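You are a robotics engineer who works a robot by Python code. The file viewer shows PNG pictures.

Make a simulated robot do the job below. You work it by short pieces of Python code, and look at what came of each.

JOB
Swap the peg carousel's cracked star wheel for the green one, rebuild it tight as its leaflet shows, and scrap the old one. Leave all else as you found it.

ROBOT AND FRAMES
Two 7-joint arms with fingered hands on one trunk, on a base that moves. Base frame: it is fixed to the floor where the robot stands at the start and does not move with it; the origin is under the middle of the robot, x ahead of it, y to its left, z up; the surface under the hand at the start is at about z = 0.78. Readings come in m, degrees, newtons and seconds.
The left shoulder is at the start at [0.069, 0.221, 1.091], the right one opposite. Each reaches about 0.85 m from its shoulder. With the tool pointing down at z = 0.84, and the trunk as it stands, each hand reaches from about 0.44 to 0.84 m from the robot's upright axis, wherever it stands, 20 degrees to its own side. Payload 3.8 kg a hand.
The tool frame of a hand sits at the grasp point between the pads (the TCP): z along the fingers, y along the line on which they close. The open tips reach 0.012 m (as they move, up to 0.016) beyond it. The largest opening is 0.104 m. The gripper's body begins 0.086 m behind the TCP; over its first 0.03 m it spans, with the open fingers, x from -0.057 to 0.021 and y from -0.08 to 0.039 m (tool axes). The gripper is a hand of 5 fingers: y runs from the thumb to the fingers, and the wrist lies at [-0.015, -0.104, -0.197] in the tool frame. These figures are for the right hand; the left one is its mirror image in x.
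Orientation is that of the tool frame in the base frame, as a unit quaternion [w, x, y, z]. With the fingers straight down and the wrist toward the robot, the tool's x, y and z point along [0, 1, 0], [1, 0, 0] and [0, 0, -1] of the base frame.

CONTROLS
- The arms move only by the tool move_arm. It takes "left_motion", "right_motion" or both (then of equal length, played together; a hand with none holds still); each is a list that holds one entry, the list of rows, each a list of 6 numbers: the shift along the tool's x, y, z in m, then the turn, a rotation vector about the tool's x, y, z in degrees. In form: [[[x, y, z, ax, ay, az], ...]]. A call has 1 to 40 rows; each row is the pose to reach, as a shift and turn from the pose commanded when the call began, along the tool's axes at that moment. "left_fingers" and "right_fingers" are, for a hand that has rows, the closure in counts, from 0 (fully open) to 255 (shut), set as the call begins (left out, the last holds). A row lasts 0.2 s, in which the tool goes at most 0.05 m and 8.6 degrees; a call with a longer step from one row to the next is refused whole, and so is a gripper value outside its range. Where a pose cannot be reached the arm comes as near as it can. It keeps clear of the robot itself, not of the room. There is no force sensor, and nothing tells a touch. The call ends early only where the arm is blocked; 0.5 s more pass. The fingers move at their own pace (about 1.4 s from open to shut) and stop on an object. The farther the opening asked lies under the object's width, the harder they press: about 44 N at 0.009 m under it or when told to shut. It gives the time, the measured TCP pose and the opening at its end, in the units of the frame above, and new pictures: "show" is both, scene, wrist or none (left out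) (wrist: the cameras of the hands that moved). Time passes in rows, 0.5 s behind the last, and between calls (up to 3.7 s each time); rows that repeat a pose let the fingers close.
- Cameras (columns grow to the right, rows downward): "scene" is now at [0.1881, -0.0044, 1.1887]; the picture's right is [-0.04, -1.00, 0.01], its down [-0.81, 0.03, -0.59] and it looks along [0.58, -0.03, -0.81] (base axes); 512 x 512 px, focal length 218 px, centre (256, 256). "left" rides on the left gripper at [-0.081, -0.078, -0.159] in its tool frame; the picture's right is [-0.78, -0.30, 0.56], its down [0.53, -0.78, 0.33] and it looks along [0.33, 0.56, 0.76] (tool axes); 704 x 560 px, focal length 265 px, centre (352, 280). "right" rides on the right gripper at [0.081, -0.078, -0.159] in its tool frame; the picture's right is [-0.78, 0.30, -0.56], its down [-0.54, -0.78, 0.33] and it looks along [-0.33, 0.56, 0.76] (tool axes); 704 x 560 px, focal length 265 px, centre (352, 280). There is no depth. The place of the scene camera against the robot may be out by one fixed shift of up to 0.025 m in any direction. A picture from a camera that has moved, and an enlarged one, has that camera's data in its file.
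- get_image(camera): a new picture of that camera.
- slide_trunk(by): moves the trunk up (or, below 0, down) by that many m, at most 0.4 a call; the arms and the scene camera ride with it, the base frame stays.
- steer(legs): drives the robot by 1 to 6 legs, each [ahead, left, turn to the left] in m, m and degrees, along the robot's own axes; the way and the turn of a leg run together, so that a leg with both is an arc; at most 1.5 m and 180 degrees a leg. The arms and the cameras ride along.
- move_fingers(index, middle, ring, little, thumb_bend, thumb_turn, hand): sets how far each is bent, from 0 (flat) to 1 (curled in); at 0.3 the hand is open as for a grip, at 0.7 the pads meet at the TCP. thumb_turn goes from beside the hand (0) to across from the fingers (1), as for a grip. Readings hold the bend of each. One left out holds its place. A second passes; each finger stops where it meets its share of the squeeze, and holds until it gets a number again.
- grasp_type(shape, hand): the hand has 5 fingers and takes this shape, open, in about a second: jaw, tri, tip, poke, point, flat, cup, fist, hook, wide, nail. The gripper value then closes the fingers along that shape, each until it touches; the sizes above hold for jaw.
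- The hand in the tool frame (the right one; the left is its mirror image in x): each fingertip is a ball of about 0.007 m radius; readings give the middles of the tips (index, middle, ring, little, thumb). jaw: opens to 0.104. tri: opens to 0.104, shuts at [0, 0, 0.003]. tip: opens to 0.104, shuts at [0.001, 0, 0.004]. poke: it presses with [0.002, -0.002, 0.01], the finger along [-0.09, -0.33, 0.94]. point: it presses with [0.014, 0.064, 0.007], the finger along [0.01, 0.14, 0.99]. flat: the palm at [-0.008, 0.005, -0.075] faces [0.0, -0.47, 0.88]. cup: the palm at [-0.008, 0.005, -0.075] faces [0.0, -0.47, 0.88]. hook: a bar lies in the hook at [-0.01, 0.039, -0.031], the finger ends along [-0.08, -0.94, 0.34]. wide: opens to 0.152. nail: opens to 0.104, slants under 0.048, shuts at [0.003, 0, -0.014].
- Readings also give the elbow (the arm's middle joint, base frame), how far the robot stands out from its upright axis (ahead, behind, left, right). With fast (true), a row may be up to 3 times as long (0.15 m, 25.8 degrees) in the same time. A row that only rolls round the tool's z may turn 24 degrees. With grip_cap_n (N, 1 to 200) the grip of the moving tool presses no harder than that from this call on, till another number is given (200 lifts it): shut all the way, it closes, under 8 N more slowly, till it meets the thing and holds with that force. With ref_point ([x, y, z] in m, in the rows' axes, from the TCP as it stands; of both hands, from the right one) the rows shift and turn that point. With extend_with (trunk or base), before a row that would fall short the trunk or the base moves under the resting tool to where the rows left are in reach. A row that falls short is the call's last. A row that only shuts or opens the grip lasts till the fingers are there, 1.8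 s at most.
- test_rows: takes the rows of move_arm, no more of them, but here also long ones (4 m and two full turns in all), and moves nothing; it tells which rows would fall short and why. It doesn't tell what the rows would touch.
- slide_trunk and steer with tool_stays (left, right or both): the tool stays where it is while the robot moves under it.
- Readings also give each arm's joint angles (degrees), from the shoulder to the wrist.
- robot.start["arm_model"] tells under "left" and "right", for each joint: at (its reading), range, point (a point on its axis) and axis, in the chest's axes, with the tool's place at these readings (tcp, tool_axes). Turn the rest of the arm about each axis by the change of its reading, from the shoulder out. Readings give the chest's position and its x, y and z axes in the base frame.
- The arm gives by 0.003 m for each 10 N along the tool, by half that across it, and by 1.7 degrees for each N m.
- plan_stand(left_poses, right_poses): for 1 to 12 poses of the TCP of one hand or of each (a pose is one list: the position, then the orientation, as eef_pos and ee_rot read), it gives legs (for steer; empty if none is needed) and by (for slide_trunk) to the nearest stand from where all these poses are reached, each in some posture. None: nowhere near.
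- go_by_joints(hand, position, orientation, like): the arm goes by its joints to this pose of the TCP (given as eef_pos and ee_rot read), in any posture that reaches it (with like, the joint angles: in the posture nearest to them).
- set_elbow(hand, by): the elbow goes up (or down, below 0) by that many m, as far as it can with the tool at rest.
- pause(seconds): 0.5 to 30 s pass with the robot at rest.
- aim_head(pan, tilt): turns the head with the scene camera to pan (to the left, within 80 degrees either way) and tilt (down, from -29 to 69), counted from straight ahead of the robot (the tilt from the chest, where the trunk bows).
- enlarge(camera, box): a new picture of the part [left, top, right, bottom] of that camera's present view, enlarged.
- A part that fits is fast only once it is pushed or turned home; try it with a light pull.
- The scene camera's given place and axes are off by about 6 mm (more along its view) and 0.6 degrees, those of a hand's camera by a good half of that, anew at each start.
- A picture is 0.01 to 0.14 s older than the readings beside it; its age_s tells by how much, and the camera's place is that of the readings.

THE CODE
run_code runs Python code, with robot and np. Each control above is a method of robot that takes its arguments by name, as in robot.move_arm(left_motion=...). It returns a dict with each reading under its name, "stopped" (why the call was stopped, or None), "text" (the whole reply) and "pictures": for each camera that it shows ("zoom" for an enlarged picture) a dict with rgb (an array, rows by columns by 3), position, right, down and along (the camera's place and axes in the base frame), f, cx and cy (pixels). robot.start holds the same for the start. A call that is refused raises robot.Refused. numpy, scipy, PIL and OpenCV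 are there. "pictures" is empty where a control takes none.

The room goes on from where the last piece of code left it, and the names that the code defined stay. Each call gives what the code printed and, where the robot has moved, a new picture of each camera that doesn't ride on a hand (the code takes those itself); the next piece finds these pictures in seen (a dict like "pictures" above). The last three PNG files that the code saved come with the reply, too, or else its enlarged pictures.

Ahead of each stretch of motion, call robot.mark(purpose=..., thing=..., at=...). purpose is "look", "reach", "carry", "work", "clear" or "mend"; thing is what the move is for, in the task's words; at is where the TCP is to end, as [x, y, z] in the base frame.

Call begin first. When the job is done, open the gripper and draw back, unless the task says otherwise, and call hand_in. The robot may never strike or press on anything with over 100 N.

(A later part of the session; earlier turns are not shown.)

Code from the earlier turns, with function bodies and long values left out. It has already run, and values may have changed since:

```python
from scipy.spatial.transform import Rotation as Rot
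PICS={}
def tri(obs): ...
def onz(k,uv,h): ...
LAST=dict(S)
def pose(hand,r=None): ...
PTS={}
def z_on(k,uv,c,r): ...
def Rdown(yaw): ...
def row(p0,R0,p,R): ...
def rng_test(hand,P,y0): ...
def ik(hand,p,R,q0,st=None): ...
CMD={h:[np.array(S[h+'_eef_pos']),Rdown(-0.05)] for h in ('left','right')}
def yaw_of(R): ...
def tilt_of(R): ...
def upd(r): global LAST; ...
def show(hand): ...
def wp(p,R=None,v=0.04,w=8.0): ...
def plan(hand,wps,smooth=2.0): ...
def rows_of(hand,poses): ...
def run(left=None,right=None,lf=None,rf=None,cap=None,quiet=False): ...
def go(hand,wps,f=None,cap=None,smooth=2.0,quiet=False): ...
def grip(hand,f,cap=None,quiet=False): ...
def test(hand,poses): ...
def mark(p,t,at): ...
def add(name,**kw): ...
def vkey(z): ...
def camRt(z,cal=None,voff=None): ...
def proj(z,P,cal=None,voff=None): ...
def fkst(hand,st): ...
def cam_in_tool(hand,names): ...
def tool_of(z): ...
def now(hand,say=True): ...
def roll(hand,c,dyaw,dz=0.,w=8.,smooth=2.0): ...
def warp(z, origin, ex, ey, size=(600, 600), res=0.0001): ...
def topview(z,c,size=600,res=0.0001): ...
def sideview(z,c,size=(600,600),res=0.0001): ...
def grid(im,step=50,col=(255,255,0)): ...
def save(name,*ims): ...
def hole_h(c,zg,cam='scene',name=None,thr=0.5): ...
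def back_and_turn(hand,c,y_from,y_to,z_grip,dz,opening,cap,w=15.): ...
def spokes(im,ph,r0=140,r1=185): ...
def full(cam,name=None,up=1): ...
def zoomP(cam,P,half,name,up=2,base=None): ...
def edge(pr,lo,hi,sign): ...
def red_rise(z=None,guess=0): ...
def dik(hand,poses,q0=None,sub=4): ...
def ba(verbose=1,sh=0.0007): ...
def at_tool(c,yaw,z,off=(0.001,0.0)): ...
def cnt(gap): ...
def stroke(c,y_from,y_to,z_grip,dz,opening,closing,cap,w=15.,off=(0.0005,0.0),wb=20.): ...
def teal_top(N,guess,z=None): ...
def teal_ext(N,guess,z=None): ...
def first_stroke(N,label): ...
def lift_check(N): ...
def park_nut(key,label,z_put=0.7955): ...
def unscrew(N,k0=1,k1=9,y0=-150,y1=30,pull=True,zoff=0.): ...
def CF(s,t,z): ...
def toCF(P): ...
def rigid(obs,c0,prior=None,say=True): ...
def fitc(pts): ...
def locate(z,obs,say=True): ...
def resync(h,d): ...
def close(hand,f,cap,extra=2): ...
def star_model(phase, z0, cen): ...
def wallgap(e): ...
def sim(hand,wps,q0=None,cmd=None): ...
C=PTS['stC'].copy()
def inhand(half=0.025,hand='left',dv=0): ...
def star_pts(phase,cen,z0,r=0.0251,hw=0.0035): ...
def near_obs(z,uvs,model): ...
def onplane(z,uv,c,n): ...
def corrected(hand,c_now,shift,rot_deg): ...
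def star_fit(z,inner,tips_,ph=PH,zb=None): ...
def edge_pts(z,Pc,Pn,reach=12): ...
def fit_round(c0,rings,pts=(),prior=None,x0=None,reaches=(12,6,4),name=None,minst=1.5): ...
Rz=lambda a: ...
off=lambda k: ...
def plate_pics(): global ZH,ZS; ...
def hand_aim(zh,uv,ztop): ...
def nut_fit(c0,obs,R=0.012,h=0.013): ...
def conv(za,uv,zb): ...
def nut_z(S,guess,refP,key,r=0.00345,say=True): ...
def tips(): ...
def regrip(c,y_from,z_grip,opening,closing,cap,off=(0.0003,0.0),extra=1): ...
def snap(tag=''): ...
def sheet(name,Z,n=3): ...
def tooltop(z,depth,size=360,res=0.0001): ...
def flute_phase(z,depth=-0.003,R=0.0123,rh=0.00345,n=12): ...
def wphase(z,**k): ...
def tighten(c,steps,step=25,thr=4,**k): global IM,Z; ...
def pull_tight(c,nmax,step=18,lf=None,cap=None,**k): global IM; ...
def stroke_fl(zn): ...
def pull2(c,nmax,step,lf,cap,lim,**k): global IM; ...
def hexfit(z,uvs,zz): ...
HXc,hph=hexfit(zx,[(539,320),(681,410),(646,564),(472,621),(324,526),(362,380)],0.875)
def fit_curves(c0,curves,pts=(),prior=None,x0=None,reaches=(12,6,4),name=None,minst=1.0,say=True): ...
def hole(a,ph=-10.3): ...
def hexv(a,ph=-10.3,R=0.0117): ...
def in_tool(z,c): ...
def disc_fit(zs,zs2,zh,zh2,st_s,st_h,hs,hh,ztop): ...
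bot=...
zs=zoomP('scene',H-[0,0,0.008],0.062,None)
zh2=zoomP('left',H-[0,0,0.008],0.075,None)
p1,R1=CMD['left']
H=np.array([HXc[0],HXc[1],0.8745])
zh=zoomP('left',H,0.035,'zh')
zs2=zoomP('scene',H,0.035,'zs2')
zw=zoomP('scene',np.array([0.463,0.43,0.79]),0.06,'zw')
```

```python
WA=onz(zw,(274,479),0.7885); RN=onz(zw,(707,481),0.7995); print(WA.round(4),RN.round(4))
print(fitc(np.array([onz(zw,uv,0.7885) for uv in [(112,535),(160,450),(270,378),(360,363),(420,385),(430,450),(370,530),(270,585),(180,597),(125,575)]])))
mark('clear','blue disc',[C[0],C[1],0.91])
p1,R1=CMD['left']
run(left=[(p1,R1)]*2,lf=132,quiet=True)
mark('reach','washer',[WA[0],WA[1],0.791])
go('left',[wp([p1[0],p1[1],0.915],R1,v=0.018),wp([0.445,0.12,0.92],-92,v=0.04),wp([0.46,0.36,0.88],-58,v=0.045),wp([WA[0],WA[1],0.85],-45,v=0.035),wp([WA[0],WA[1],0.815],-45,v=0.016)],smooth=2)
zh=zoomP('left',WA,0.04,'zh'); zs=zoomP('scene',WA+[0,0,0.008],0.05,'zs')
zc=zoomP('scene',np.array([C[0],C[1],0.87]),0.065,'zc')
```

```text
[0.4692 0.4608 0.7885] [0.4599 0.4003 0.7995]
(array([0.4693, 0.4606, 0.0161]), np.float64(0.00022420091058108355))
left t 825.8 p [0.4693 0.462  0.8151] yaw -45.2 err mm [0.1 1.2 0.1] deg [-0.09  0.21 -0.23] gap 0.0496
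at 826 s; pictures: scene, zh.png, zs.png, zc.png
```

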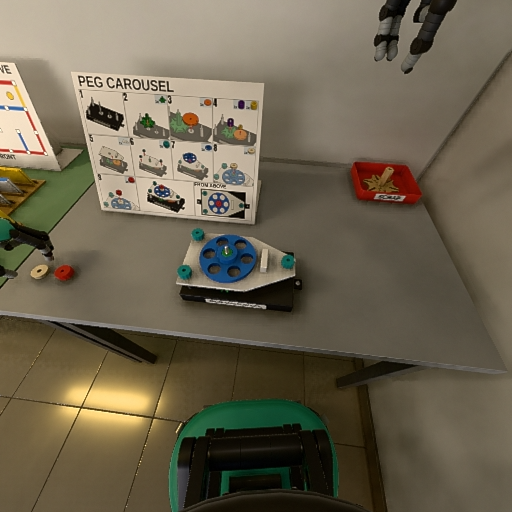

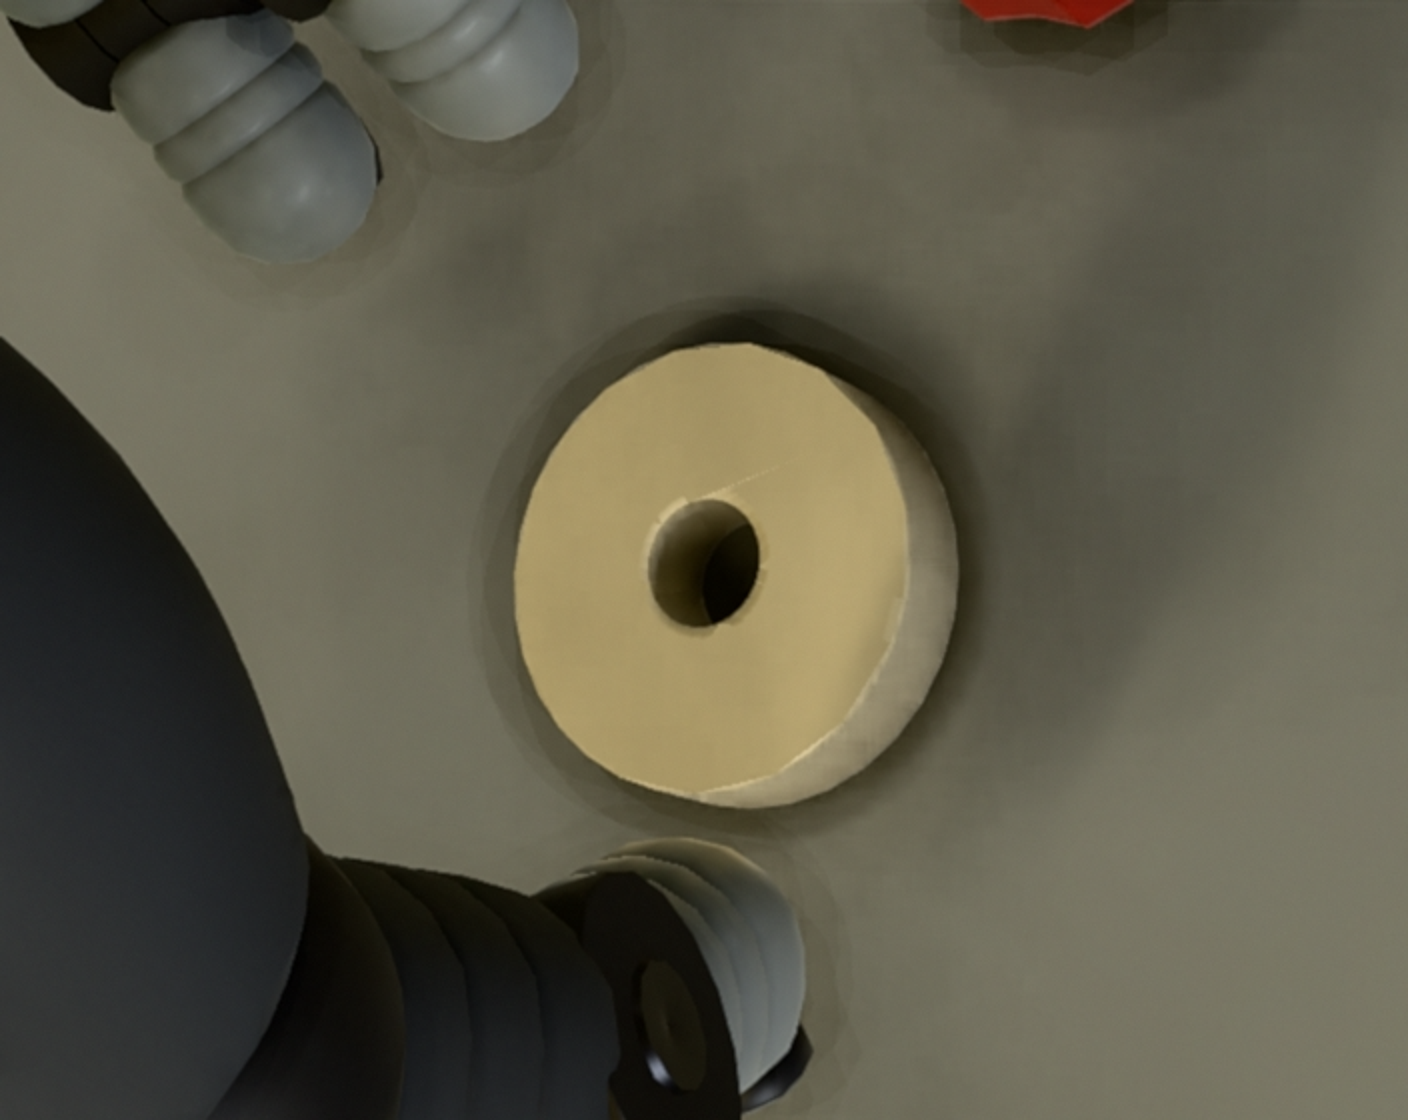

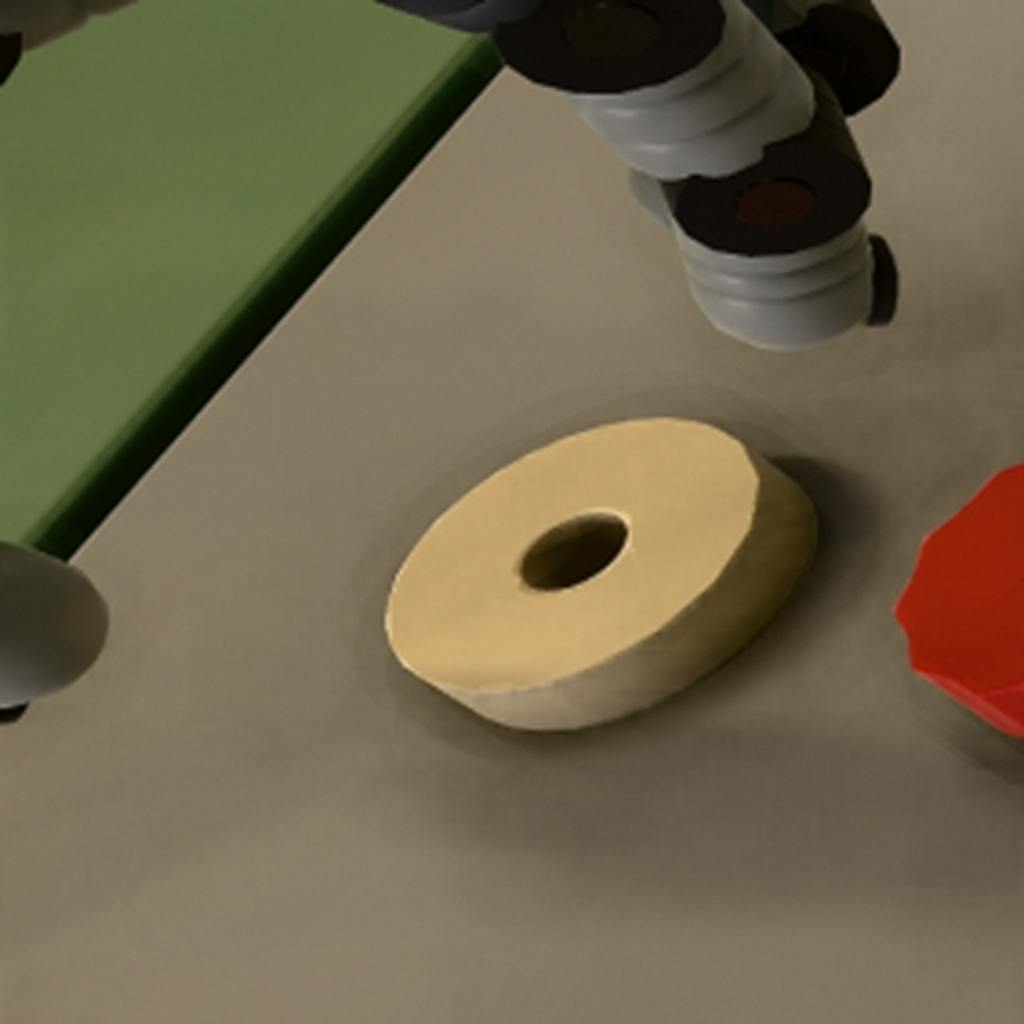

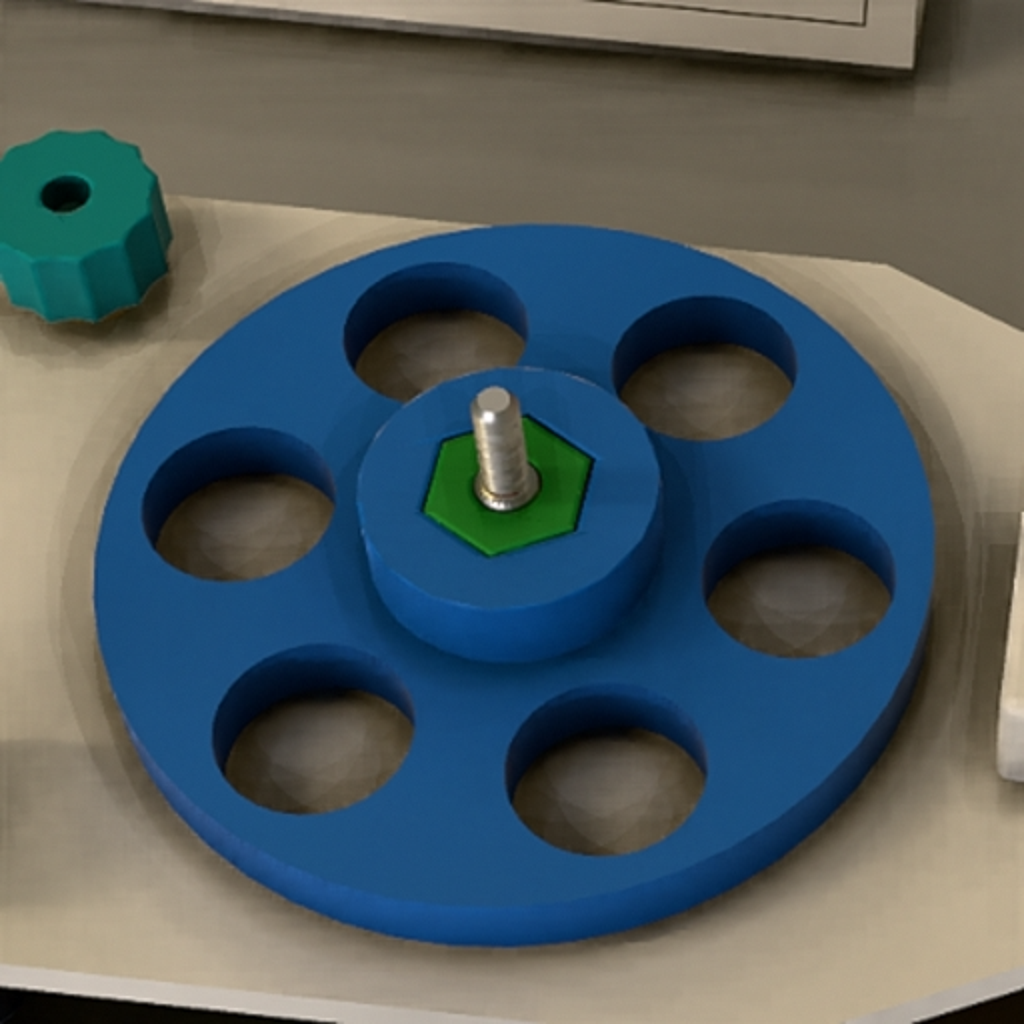

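```python
x=fit_round(WA,[(zh,0.016,0,0,355),(zs,0.016,0,0,355),(zs,0.016,-0.008,180,290)],prior=(np.zeros(6),np.array([.01,.01,.003,.002,.002,.001])),reaches=(20,10,5))
print(in_tool(zh,WA+x[:3]))
x=fit_round(WA,[(zh,0.016,0,0,355)],prior=(np.zeros(6),np.array([.01,.01,.01,.002,.002,.001])),reaches=(20,10,5))
print(in_tool(zh,WA+x[:3]))
print(tri([(zs,(789,287)),(zh,(494,58))]),pose('left')[0]+pose('left')[1]@np.array(LAST['left_fingertips'][0]))
```

```text
shift mm [ 0.2   0.51 -0.41] rot deg [ 0.01 -0.09  0.  ] sd [0.07 0.04 0.08] [0.11 0.14 0.06] rms 0.45 n 156
[-0.4  0.5 25.8]
shift mm [-0.8   0.55  1.03] rot deg [ 0.   -0.01  0.  ] sd [0.24 0.04 0.38] [0.11 0.11 0.06] rms 0.54 n 75
[-1.1 -0.2 24.4]
(array([0.486 , 0.4328, 0.8095]), [0.1, 0.1]) [0.485  0.4325 0.8108]
at 826 s; pictures: none, as the robot has not moved
```

```python
Tw=Rot.from_euler('x',-1.5,degrees=True).as_matrix()
p1,R1=CMD['left']; g=p1+R1@[-0.0006,0.0002,0]; g[2]=0.7915
go('left',[wp(g+[0,0,0.006],R1@Tw,v=0.009),wp(g,R1@Tw,v=0.004)],f=145)
close('left',205,9,2)
mark('carry','washer',[C[0],C[1],0.886])
go('left',[wp(g+[0,0,0.02],R1@Tw,v=0.007)])
zh=zoomP('left',CMD['left'][0],0.035,'zh'); zs=zoomP('scene',CMD['left'][0]-[0,0,0.01],0.05,'zs')
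```

```text
left t 827.3 p [0.469  0.4608 0.7926] yaw -45.0 err mm [0.1 0.6 1.1] deg [0.22 0.09 0.03] gap 0.0448 
left t 828.8 p [0.4687 0.4607 0.7927] yaw -45.0 err mm [-0.2  0.5  1.2] deg [0.22 0.09 0.03] gap 0.0281 
  tips [[-0.008, 0.02, 0.0035], [0.0085, 0.0207, 0.0033], [0.0, -0.0204, 0.0026]]
left t 830.3 p [0.4699 0.4603 0.8127] yaw -45.0 err mm [1.  0.1 1.2] deg [0.22 0.09 0.03] gap 0.0205
at 830 s; pictures: scene, zh.png, zs.png
```

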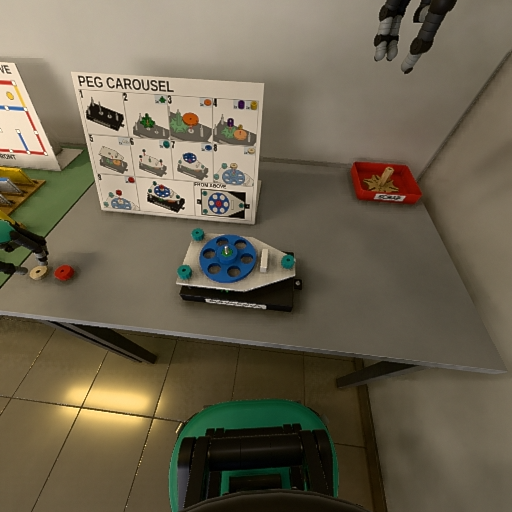

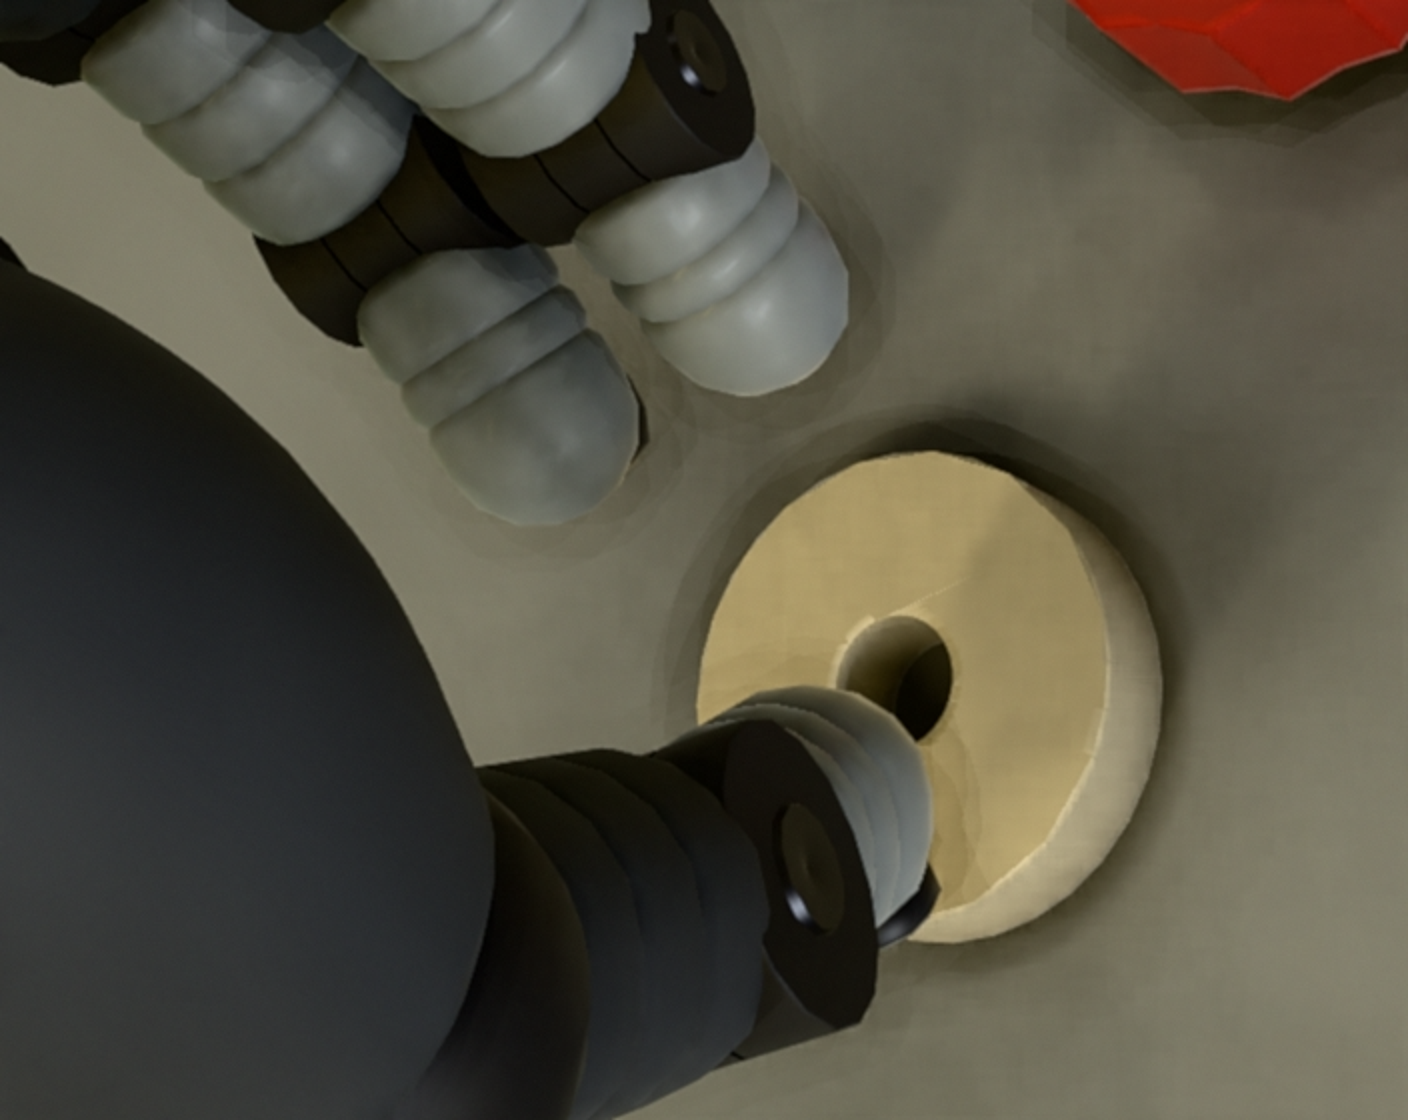

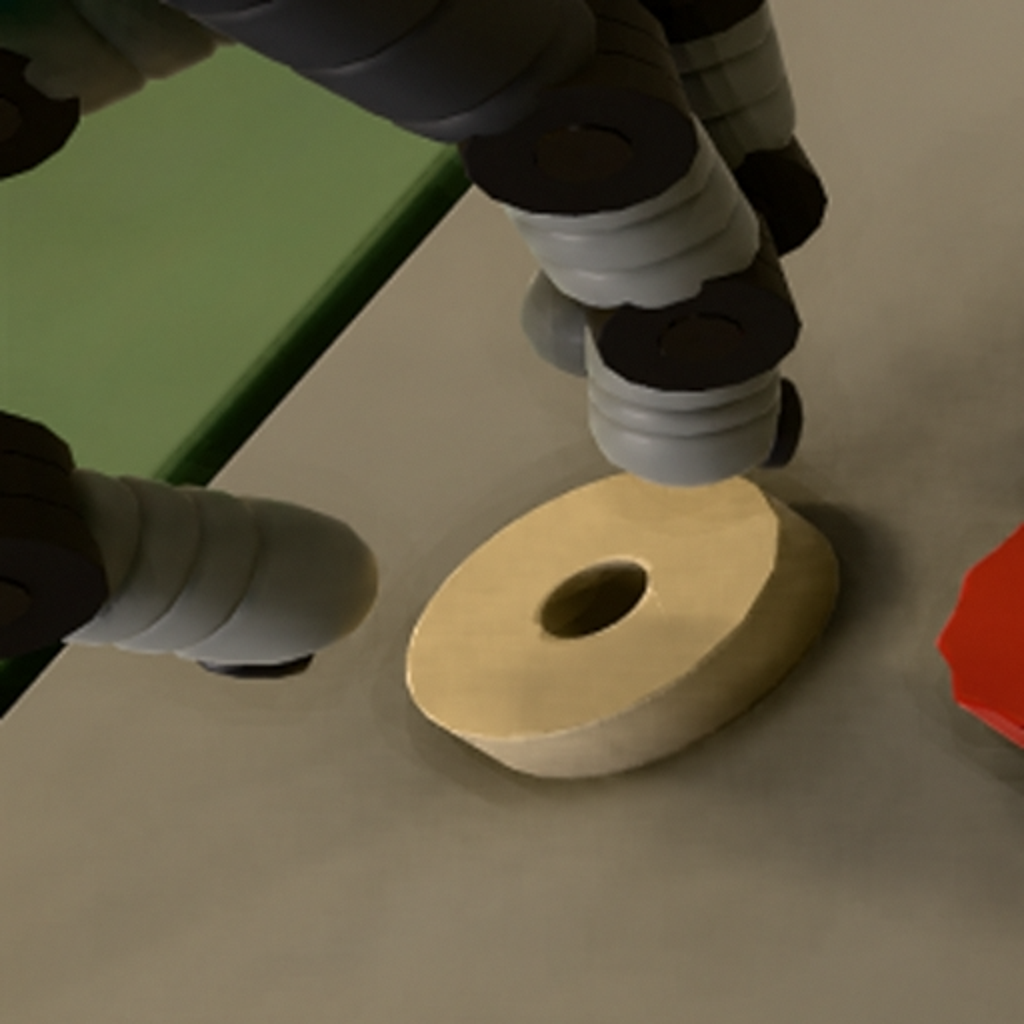

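```python
mark('mend','washer',[WA[0],WA[1],0.79])
r=upd(robot.grasp_type(shape='nail',hand='left')); print(r['stopped'],tips())
p1,R1=CMD['left']; R0=Rdown(-45)
go('left',[wp(p1,R0,w=2)],f=150,smooth=1)
run(left=[tuple(CMD['left'])]*2,lf=150)
print(np.array(LAST['left_fingertips']).round(4))
zh=zoomP('left',CMD['left'][0],0.05,'zh'); zs=zoomP('scene',CMD['left'][0]-[0,0,0.005],0.06,'zs')
```

```text
None [[-0.0016, 0.0583, 0.0034], [0.0094, -0.005, -0.0428], [0.0, -0.0565, 0.0021]]
left t 832.1 p [0.4685 0.4603 0.8103] yaw -44.8 err mm [-0.4  0.1 -1.2] deg [-0.17 -0.19  0.18] gap 0.0517 
left t 833.1 p [0.4686 0.4602 0.8103] yaw -45.1 err mm [-0.3  0.  -1.2] deg [-0.11 -0.04 -0.08] gap 0.0462 
[[-0.0001  0.031  -0.0126]
 [ 0.0089 -0.0042 -0.048 ]
 [ 0.0252 -0.0073 -0.0558]
 [ 0.0369 -0.0078 -0.0616]
 [-0.0016 -0.0277 -0.0151]]
at 833 s; pictures: scene, zh.png, zs.png
```

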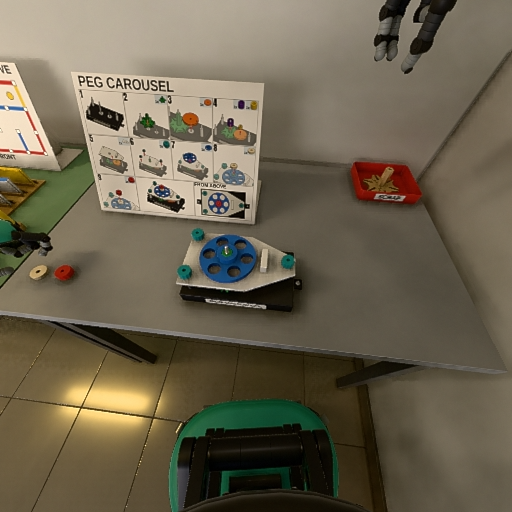

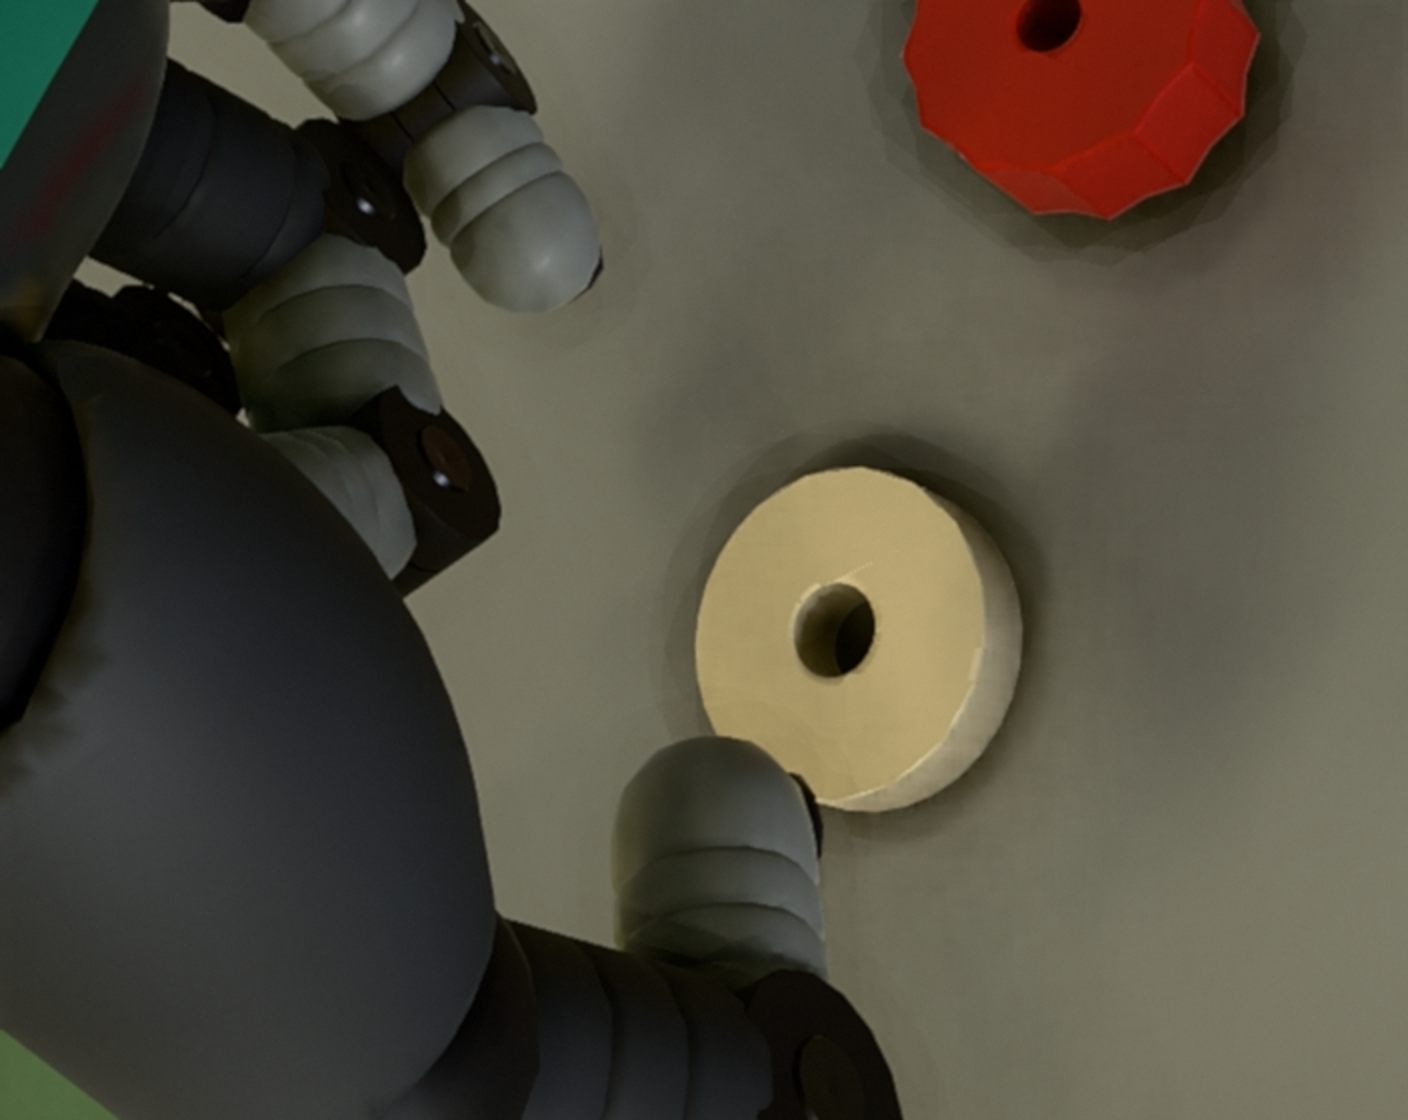

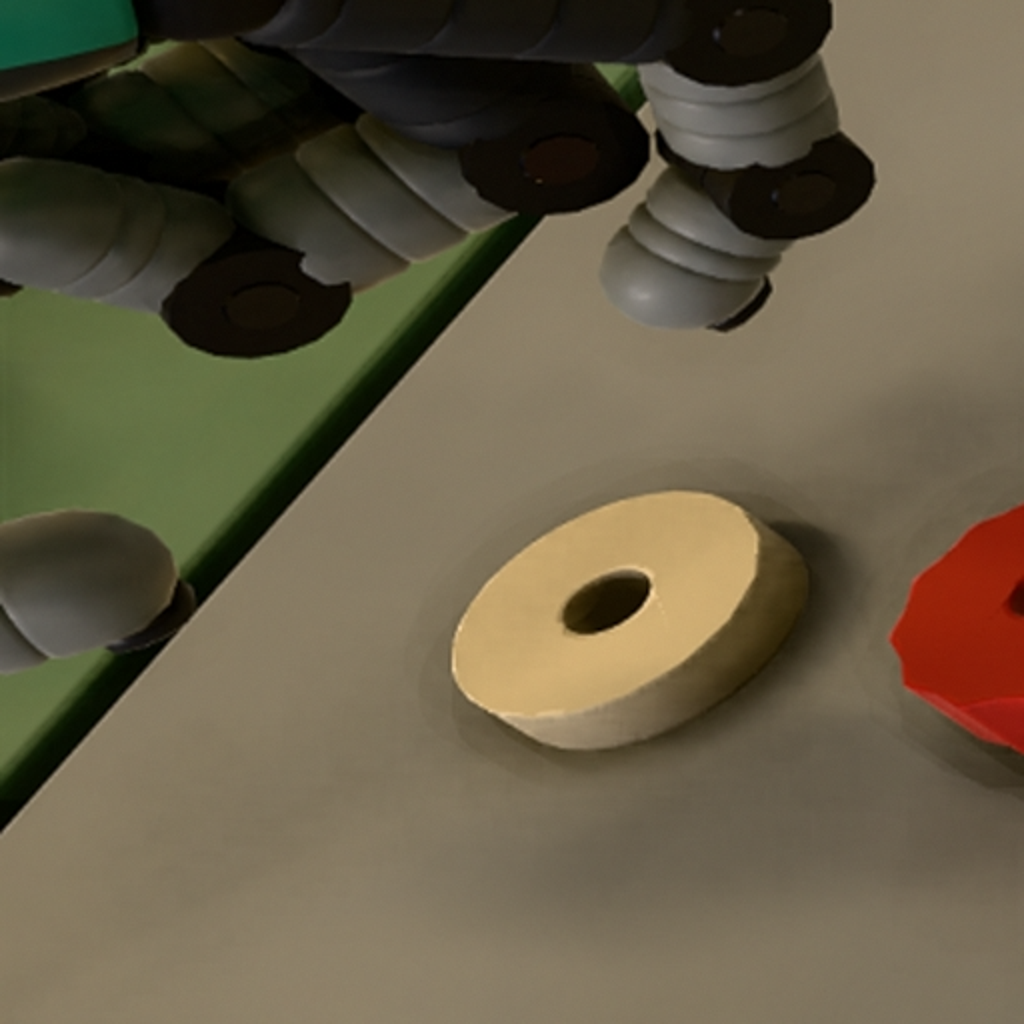

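```python
x=fit_round(WA,[(zh,0.016,0,170,420),(zs,0.016,0,0,355),(zs,0.016,-0.008,180,290)],prior=(np.zeros(6),np.array([.01,.01,.003,.002,.002,.001])),reaches=(25,10,5))
Wt=WA+x[:3]; print(Wt,in_tool(zh,Wt))
x2=fit_round(WA,[(zh,0.016,0,170,420),(zh,0.00465,0,0,355)],x0=x,prior=(np.zeros(6),np.array([.01,.01,.01,.002,.002,.001])),reaches=(10,5))
print(in_tool(zh,WA+x2[:3]))
for a,b in (((680,267),(526,232)),((92,585),(712,838))):
    q=tri([(zs,a),(zh,b)]); print(q,in_tool(zh,q[0]),'above washer top',((q[0]-Wt)*1000).round(1))
```

```text
shift mm [-1.56  1.29  0.26] rot deg [-0.02 -0.47  0.  ] sd [0.07 0.05 0.09] [0.11 0.31 0.06] rms 0.61 n 147
[0.4677 0.462  0.7888] [ 0.3 -1.4 22.3]
shift mm [-2.17  1.38  1.37] rot deg [ 0.01 -0.03  0.  ] sd [0.3  0.04 0.46] [0.11 0.12 0.06] rms 0.57 n 126
[-0.1 -1.9 21.2]
(array([0.4903, 0.4374, 0.8252]), [0.0, 0.0]) [ -1.1  32.1 -14.1] above washer top [ 22.6 -24.6  36.5]
(array([0.4493, 0.4806, 0.8242]), [0.5, 0.5]) [  0.5 -27.4 -13.2] above washer top [-18.4  18.6  35.4]
at 833 s; pictures: none, as the robot has not moved
```

```python
p1,R1=CMD['left']; g=p1+R1@[0.0014,-0.003,0]; g[2]=0.7738
go('left',[wp(g+[0,0,0.02],R1,v=0.012),wp(g+[0,0,0.005],R1,v=0.009),wp(g,R1,v=0.003)])
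print(tips())
run(left=[tuple(CMD['left'])]*4,lf=255,cap=5); print(tips())
zh=zoomP('left',Wt,0.04,'zh'); zs=zoomP('scene',Wt,0.05,'zs')
```

```text
left t 834.7 p [0.4684 0.4636 0.7732] yaw -45.1 err mm [ 0.6  0.3 -0.6] deg [-0.11 -0.04 -0.08] gap 0.0423 
[[-0.0017, 0.0282, -0.0142], [0.0092, -0.0043, -0.048], [-0.0005, -0.0283, -0.0137]]
left t 836.5 p [0.4686 0.4635 0.7733] yaw -45.1 err mm [ 0.8  0.2 -0.5] deg [-0.11 -0.04 -0.08] gap 0.0266 
[[-0.0031, 0.0199, -0.0125], [0.0088, -0.004, -0.0551], [-0.0022, -0.0223, -0.0146]]
at 837 s; pictures: scene, zh.png, zs.png
```

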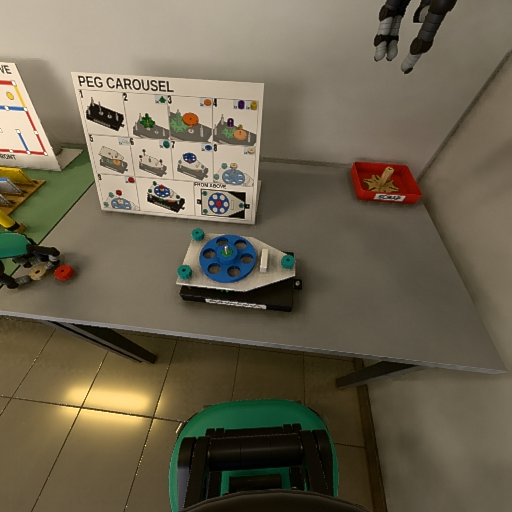

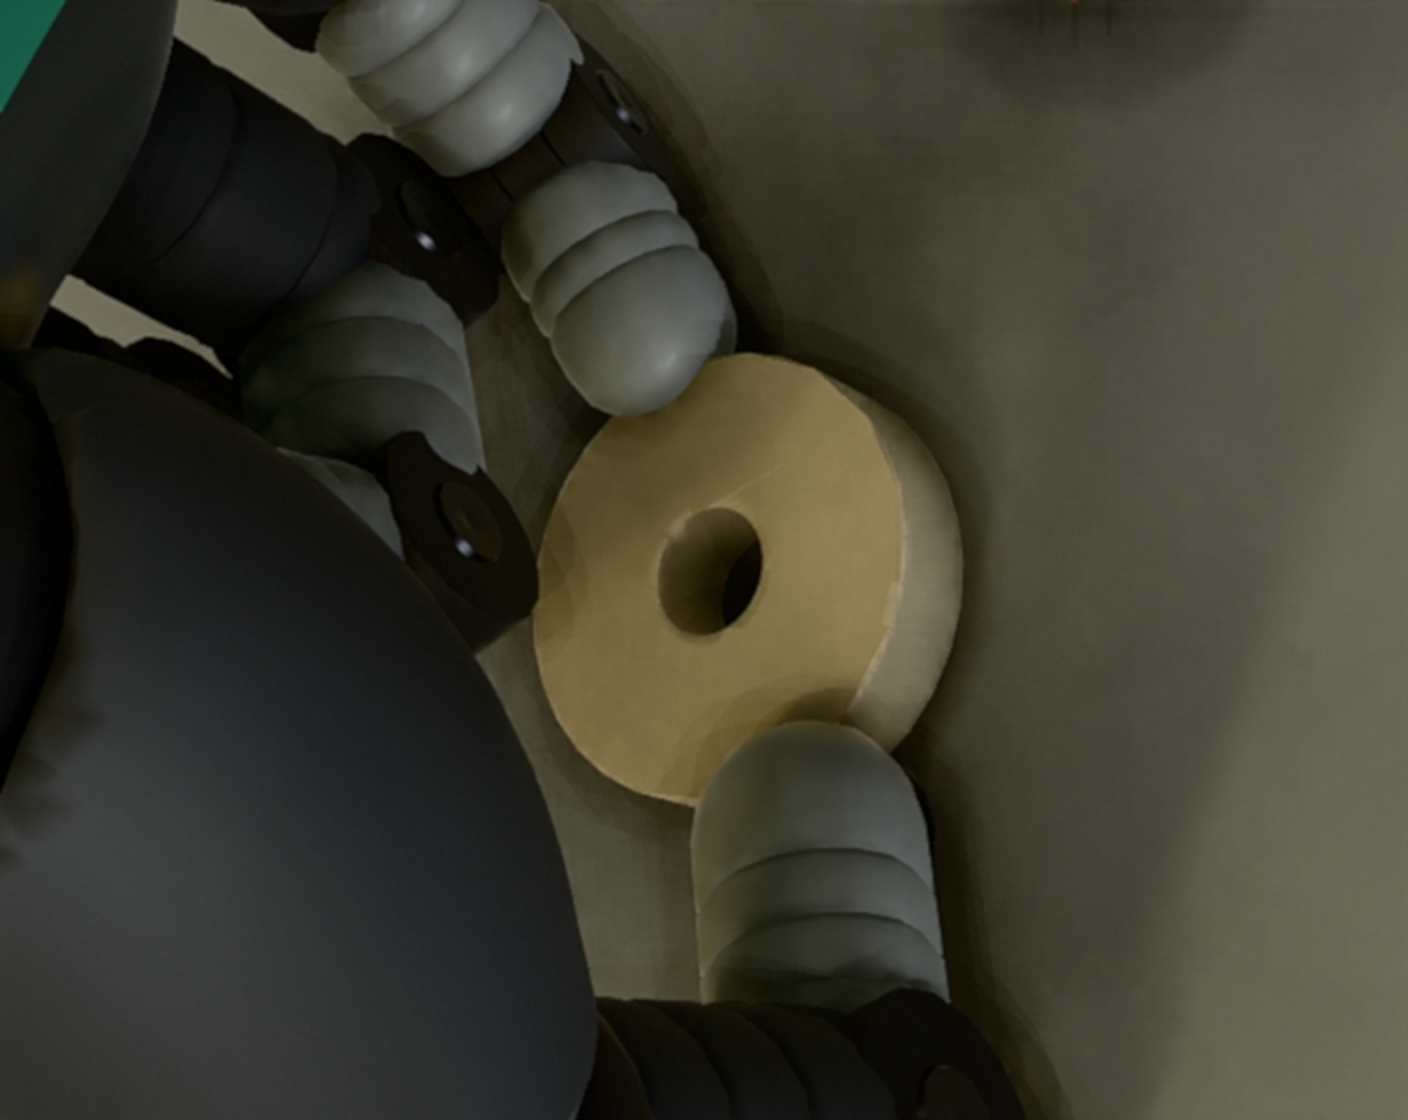

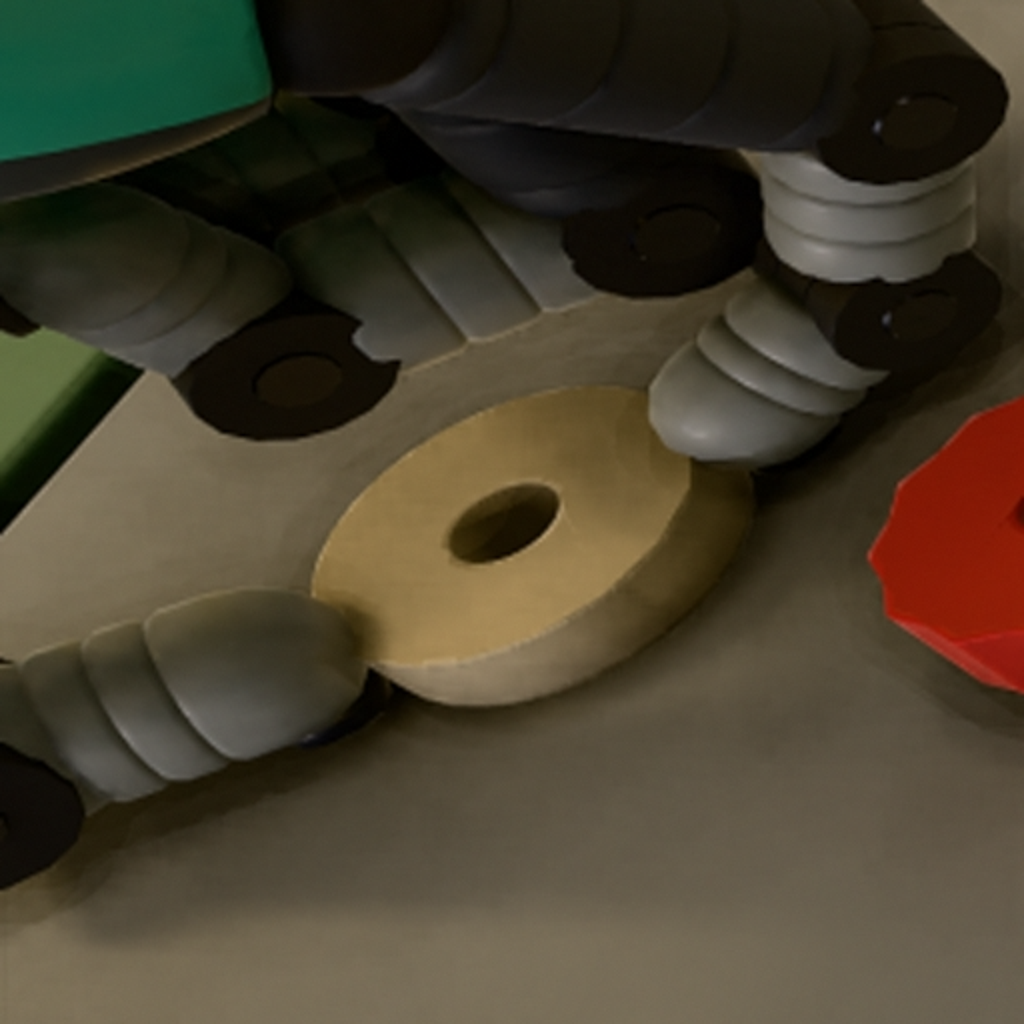

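```python
print(CMD['left'][0], yaw_of(CMD['left'][1]))
print(list(PICS.keys()))
print({k:np.round(v,4).tolist() for k,v in PTS.items()})
```

```text
[0.4678 0.4633 0.7738] -45.00000000000001
['s0', 'l0', 'r0', 's1', 'l1', 'r1', 'a', 'b', 'c', 'sa', 'sc', 'rb', 'lb', 's2', 's3', 's4', 'S0', 'L0', 'R0', 'L1', 'l2', 'l3', 'l4', 'l5', 'l6', 's5', 's6', 's7', 'red_inhand', 's8', 'L2', 'l7', 'l8', 'l9', 'w0', 's9', 'w1', 's_wash', 's10', 'b0', 'b1', 's11', 'b2', 's_blue', 'l10', 's12', 'l11', 'l12', 's_t3', 'l13', 's_t2', 's13', 's14', 's_t1', 'l14', 'pl0', 's15', 's16', 'pl1', 's17', 's18', 's19', 's20', 'r2', 's_plate', 'l15', 'y0', 'y1', 's21', 's_yel', 'p0', 'p1', 's22', 's23', 's_pur', 'l16', 'o0', 'o1', 's24', 's_or', 's25', 'l17', 'r3', 'r4', 'st0', 'st1', 'l18', 'r5', 's26', 's27', 'r6', 'r7', 'g0', 'g1', 'r8', 'l19', 's28', 'r9', 's29', 's30', 's31', 's32', 's.png', 'zo', 'zl', 'zc', 'zd', 'zh', 'zs', 'zst', 'zth', 'zh2', 'zp', 'zp2', 'zt', 'zk', 'zb', 'zb2', 'zx', 'zf', 'zs2', 'zw']
{'pFL': [0.3924, 0.1364, 0.8524], 'pFM': [0.3726, 0.0127, 0.8523], 'pBM': [0.4957, -0.0067, 0.8524], 'pBT': [0.4375, -0.089, 0.8525], 'pFT': [0.4021, -0.0831, 0.8523], 'nBL': [0.4959, 0.1046, 0.8711], 'nFL': [0.4072, 0.1189, 0.8711], 'nR': [0.4223, -0.0707, 0.8711], 'nRed': [0.4405, 0.0427, 0.902], 'scR': [0.4167, -0.1025, 0.7884], 'leaf': [0.597, -0.0166, 0.7867], 'gTop': [0.6716, -0.1724, 0.8429], 'g1': [0.6488, -0.1614, 0.7891], 'g2': [0.6466, -0.168, 0.7891], 'g3': [0.6699, -0.1472, 0.7891], 'g4': [0.6632, -0.1487, 0.7891], 'g5': [0.6927, -0.1584, 0.7891], 'g6': [0.688, -0.1533, 0.7891], 'g7': [0.6506, -0.1868, 0.7891], 'g8': [0.6553, -0.1919, 0.7891], 'pBL': [0.5151, 0.1167, 0.8524], 'stC': [0.4405, 0.0426, 0.8935], 'stR': [0.4223, -0.0707, 0.8667], 'stBL': [0.4959, 0.1045, 0.8667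], 'stFL': [0.4072, 0.119, 0.8666]}
at 837 s; pictures: none, as the robot has not moved
```

```python
p0=CMD['left'][0].copy()
mark('carry','washer',p0+[0,0,0.04])
go('left',[wp(p0+[0,0,0.04],None,v=0.008)],smooth=1.0)
print(tips())
zh=zoomP('left',CMD['left'][0]+[0,0,0.012],0.04,'zh',1)
zs=zoomP('scene',CMD['left'][0]+[0,0,0.0],0.06,'zs',2)
```

```text
left t 838.0 p [0.4669 0.463  0.8142] yaw -45.1 err mm [-0.9 -0.3  0.4] deg [-0.11 -0.04 -0.08] gap 0.026 
[[-0.0031, 0.0199, -0.0125], [0.0093, -0.003, -0.0569], [-0.0022, -0.0223, -0.0146]]
at 838 s; pictures: scene, zh.png, zs.png
```

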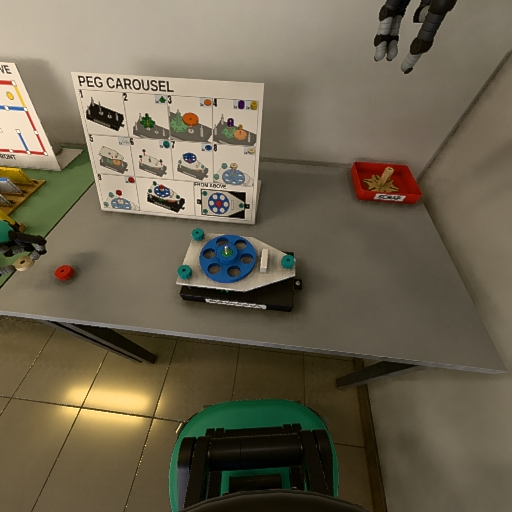

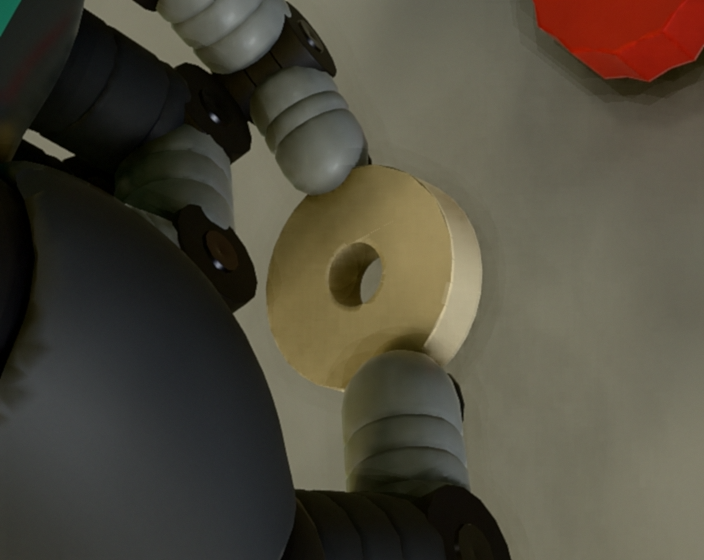

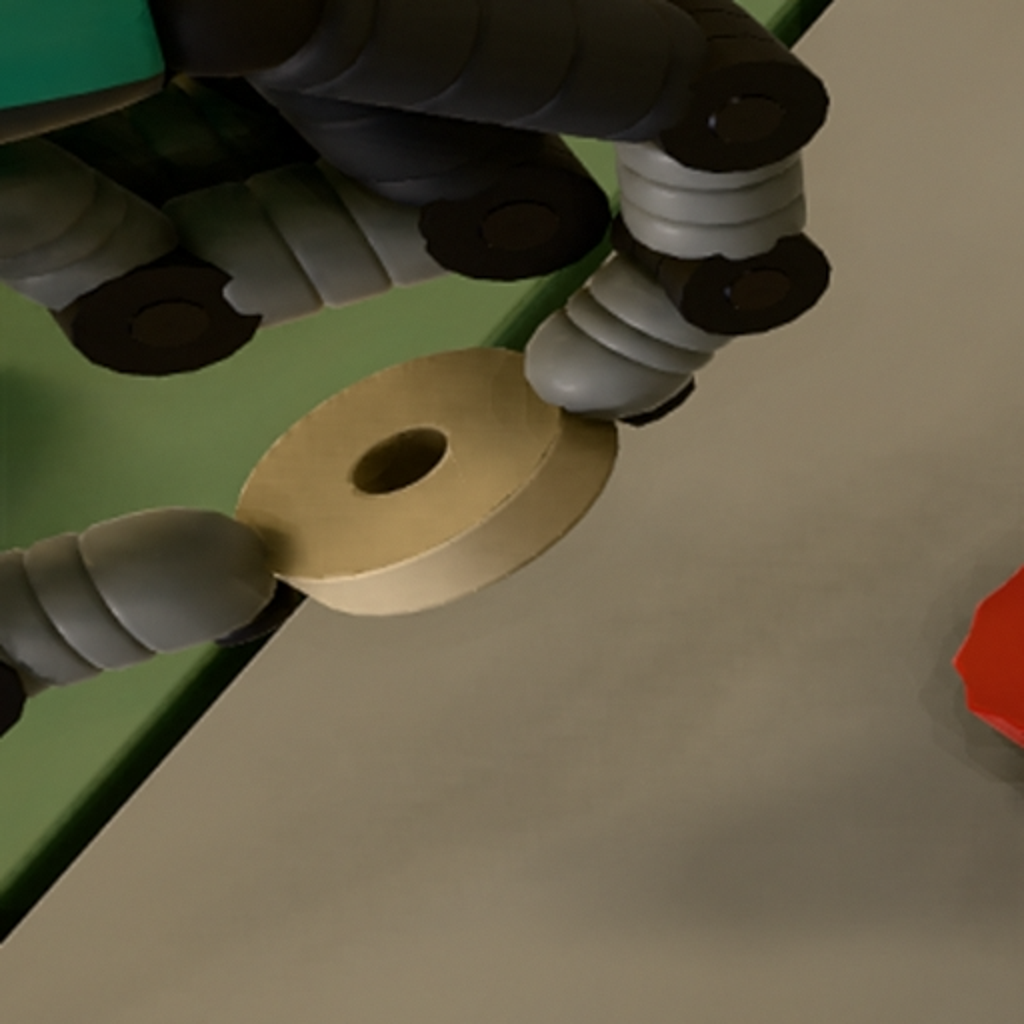

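```python
P,res=tri([(zh,(356,275)),(zs,(400,461))]); print(P.round(4),res,in_tool(zh,P))
for uv in [(267,290),(452,255),(375,165)]:
    print(np.linalg.norm(onz(zh,uv,P[2])-P).round(4))
for uv in [(237,512),(480,348),(420,550)]:
    print(np.linalg.norm(onz(zs,uv,P[2])-P).round(4))
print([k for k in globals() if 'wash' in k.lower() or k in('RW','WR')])
```

```text
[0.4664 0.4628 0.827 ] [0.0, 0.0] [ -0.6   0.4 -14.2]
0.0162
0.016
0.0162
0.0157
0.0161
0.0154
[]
at 838 s; pictures: none, as the robot has not moved
```

```python
x=fit_round(P,[(zh,0.016,0,60,190),(zh,0.016,0,250,360),(zh,0.00465,0,0,360),(zs,0.016,0,-10,100),(zs,0.016,0,170,290),(zs,0.00465,0,0,360),(zs,0.016,-0.008,180,290)],name='f')
print(in_tool(zh,P+x[:3]))
```

```text
shift mm [0.06 0.   0.05] rot deg [-0.68 -0.69  0.13] sd [0.05 0.03 0.06] [0.31 0.26 5.67] rms 0.56 n 246
[ -0.6   0.4 -14.2]
at 838 s; pictures: f0.png, f1.png
```

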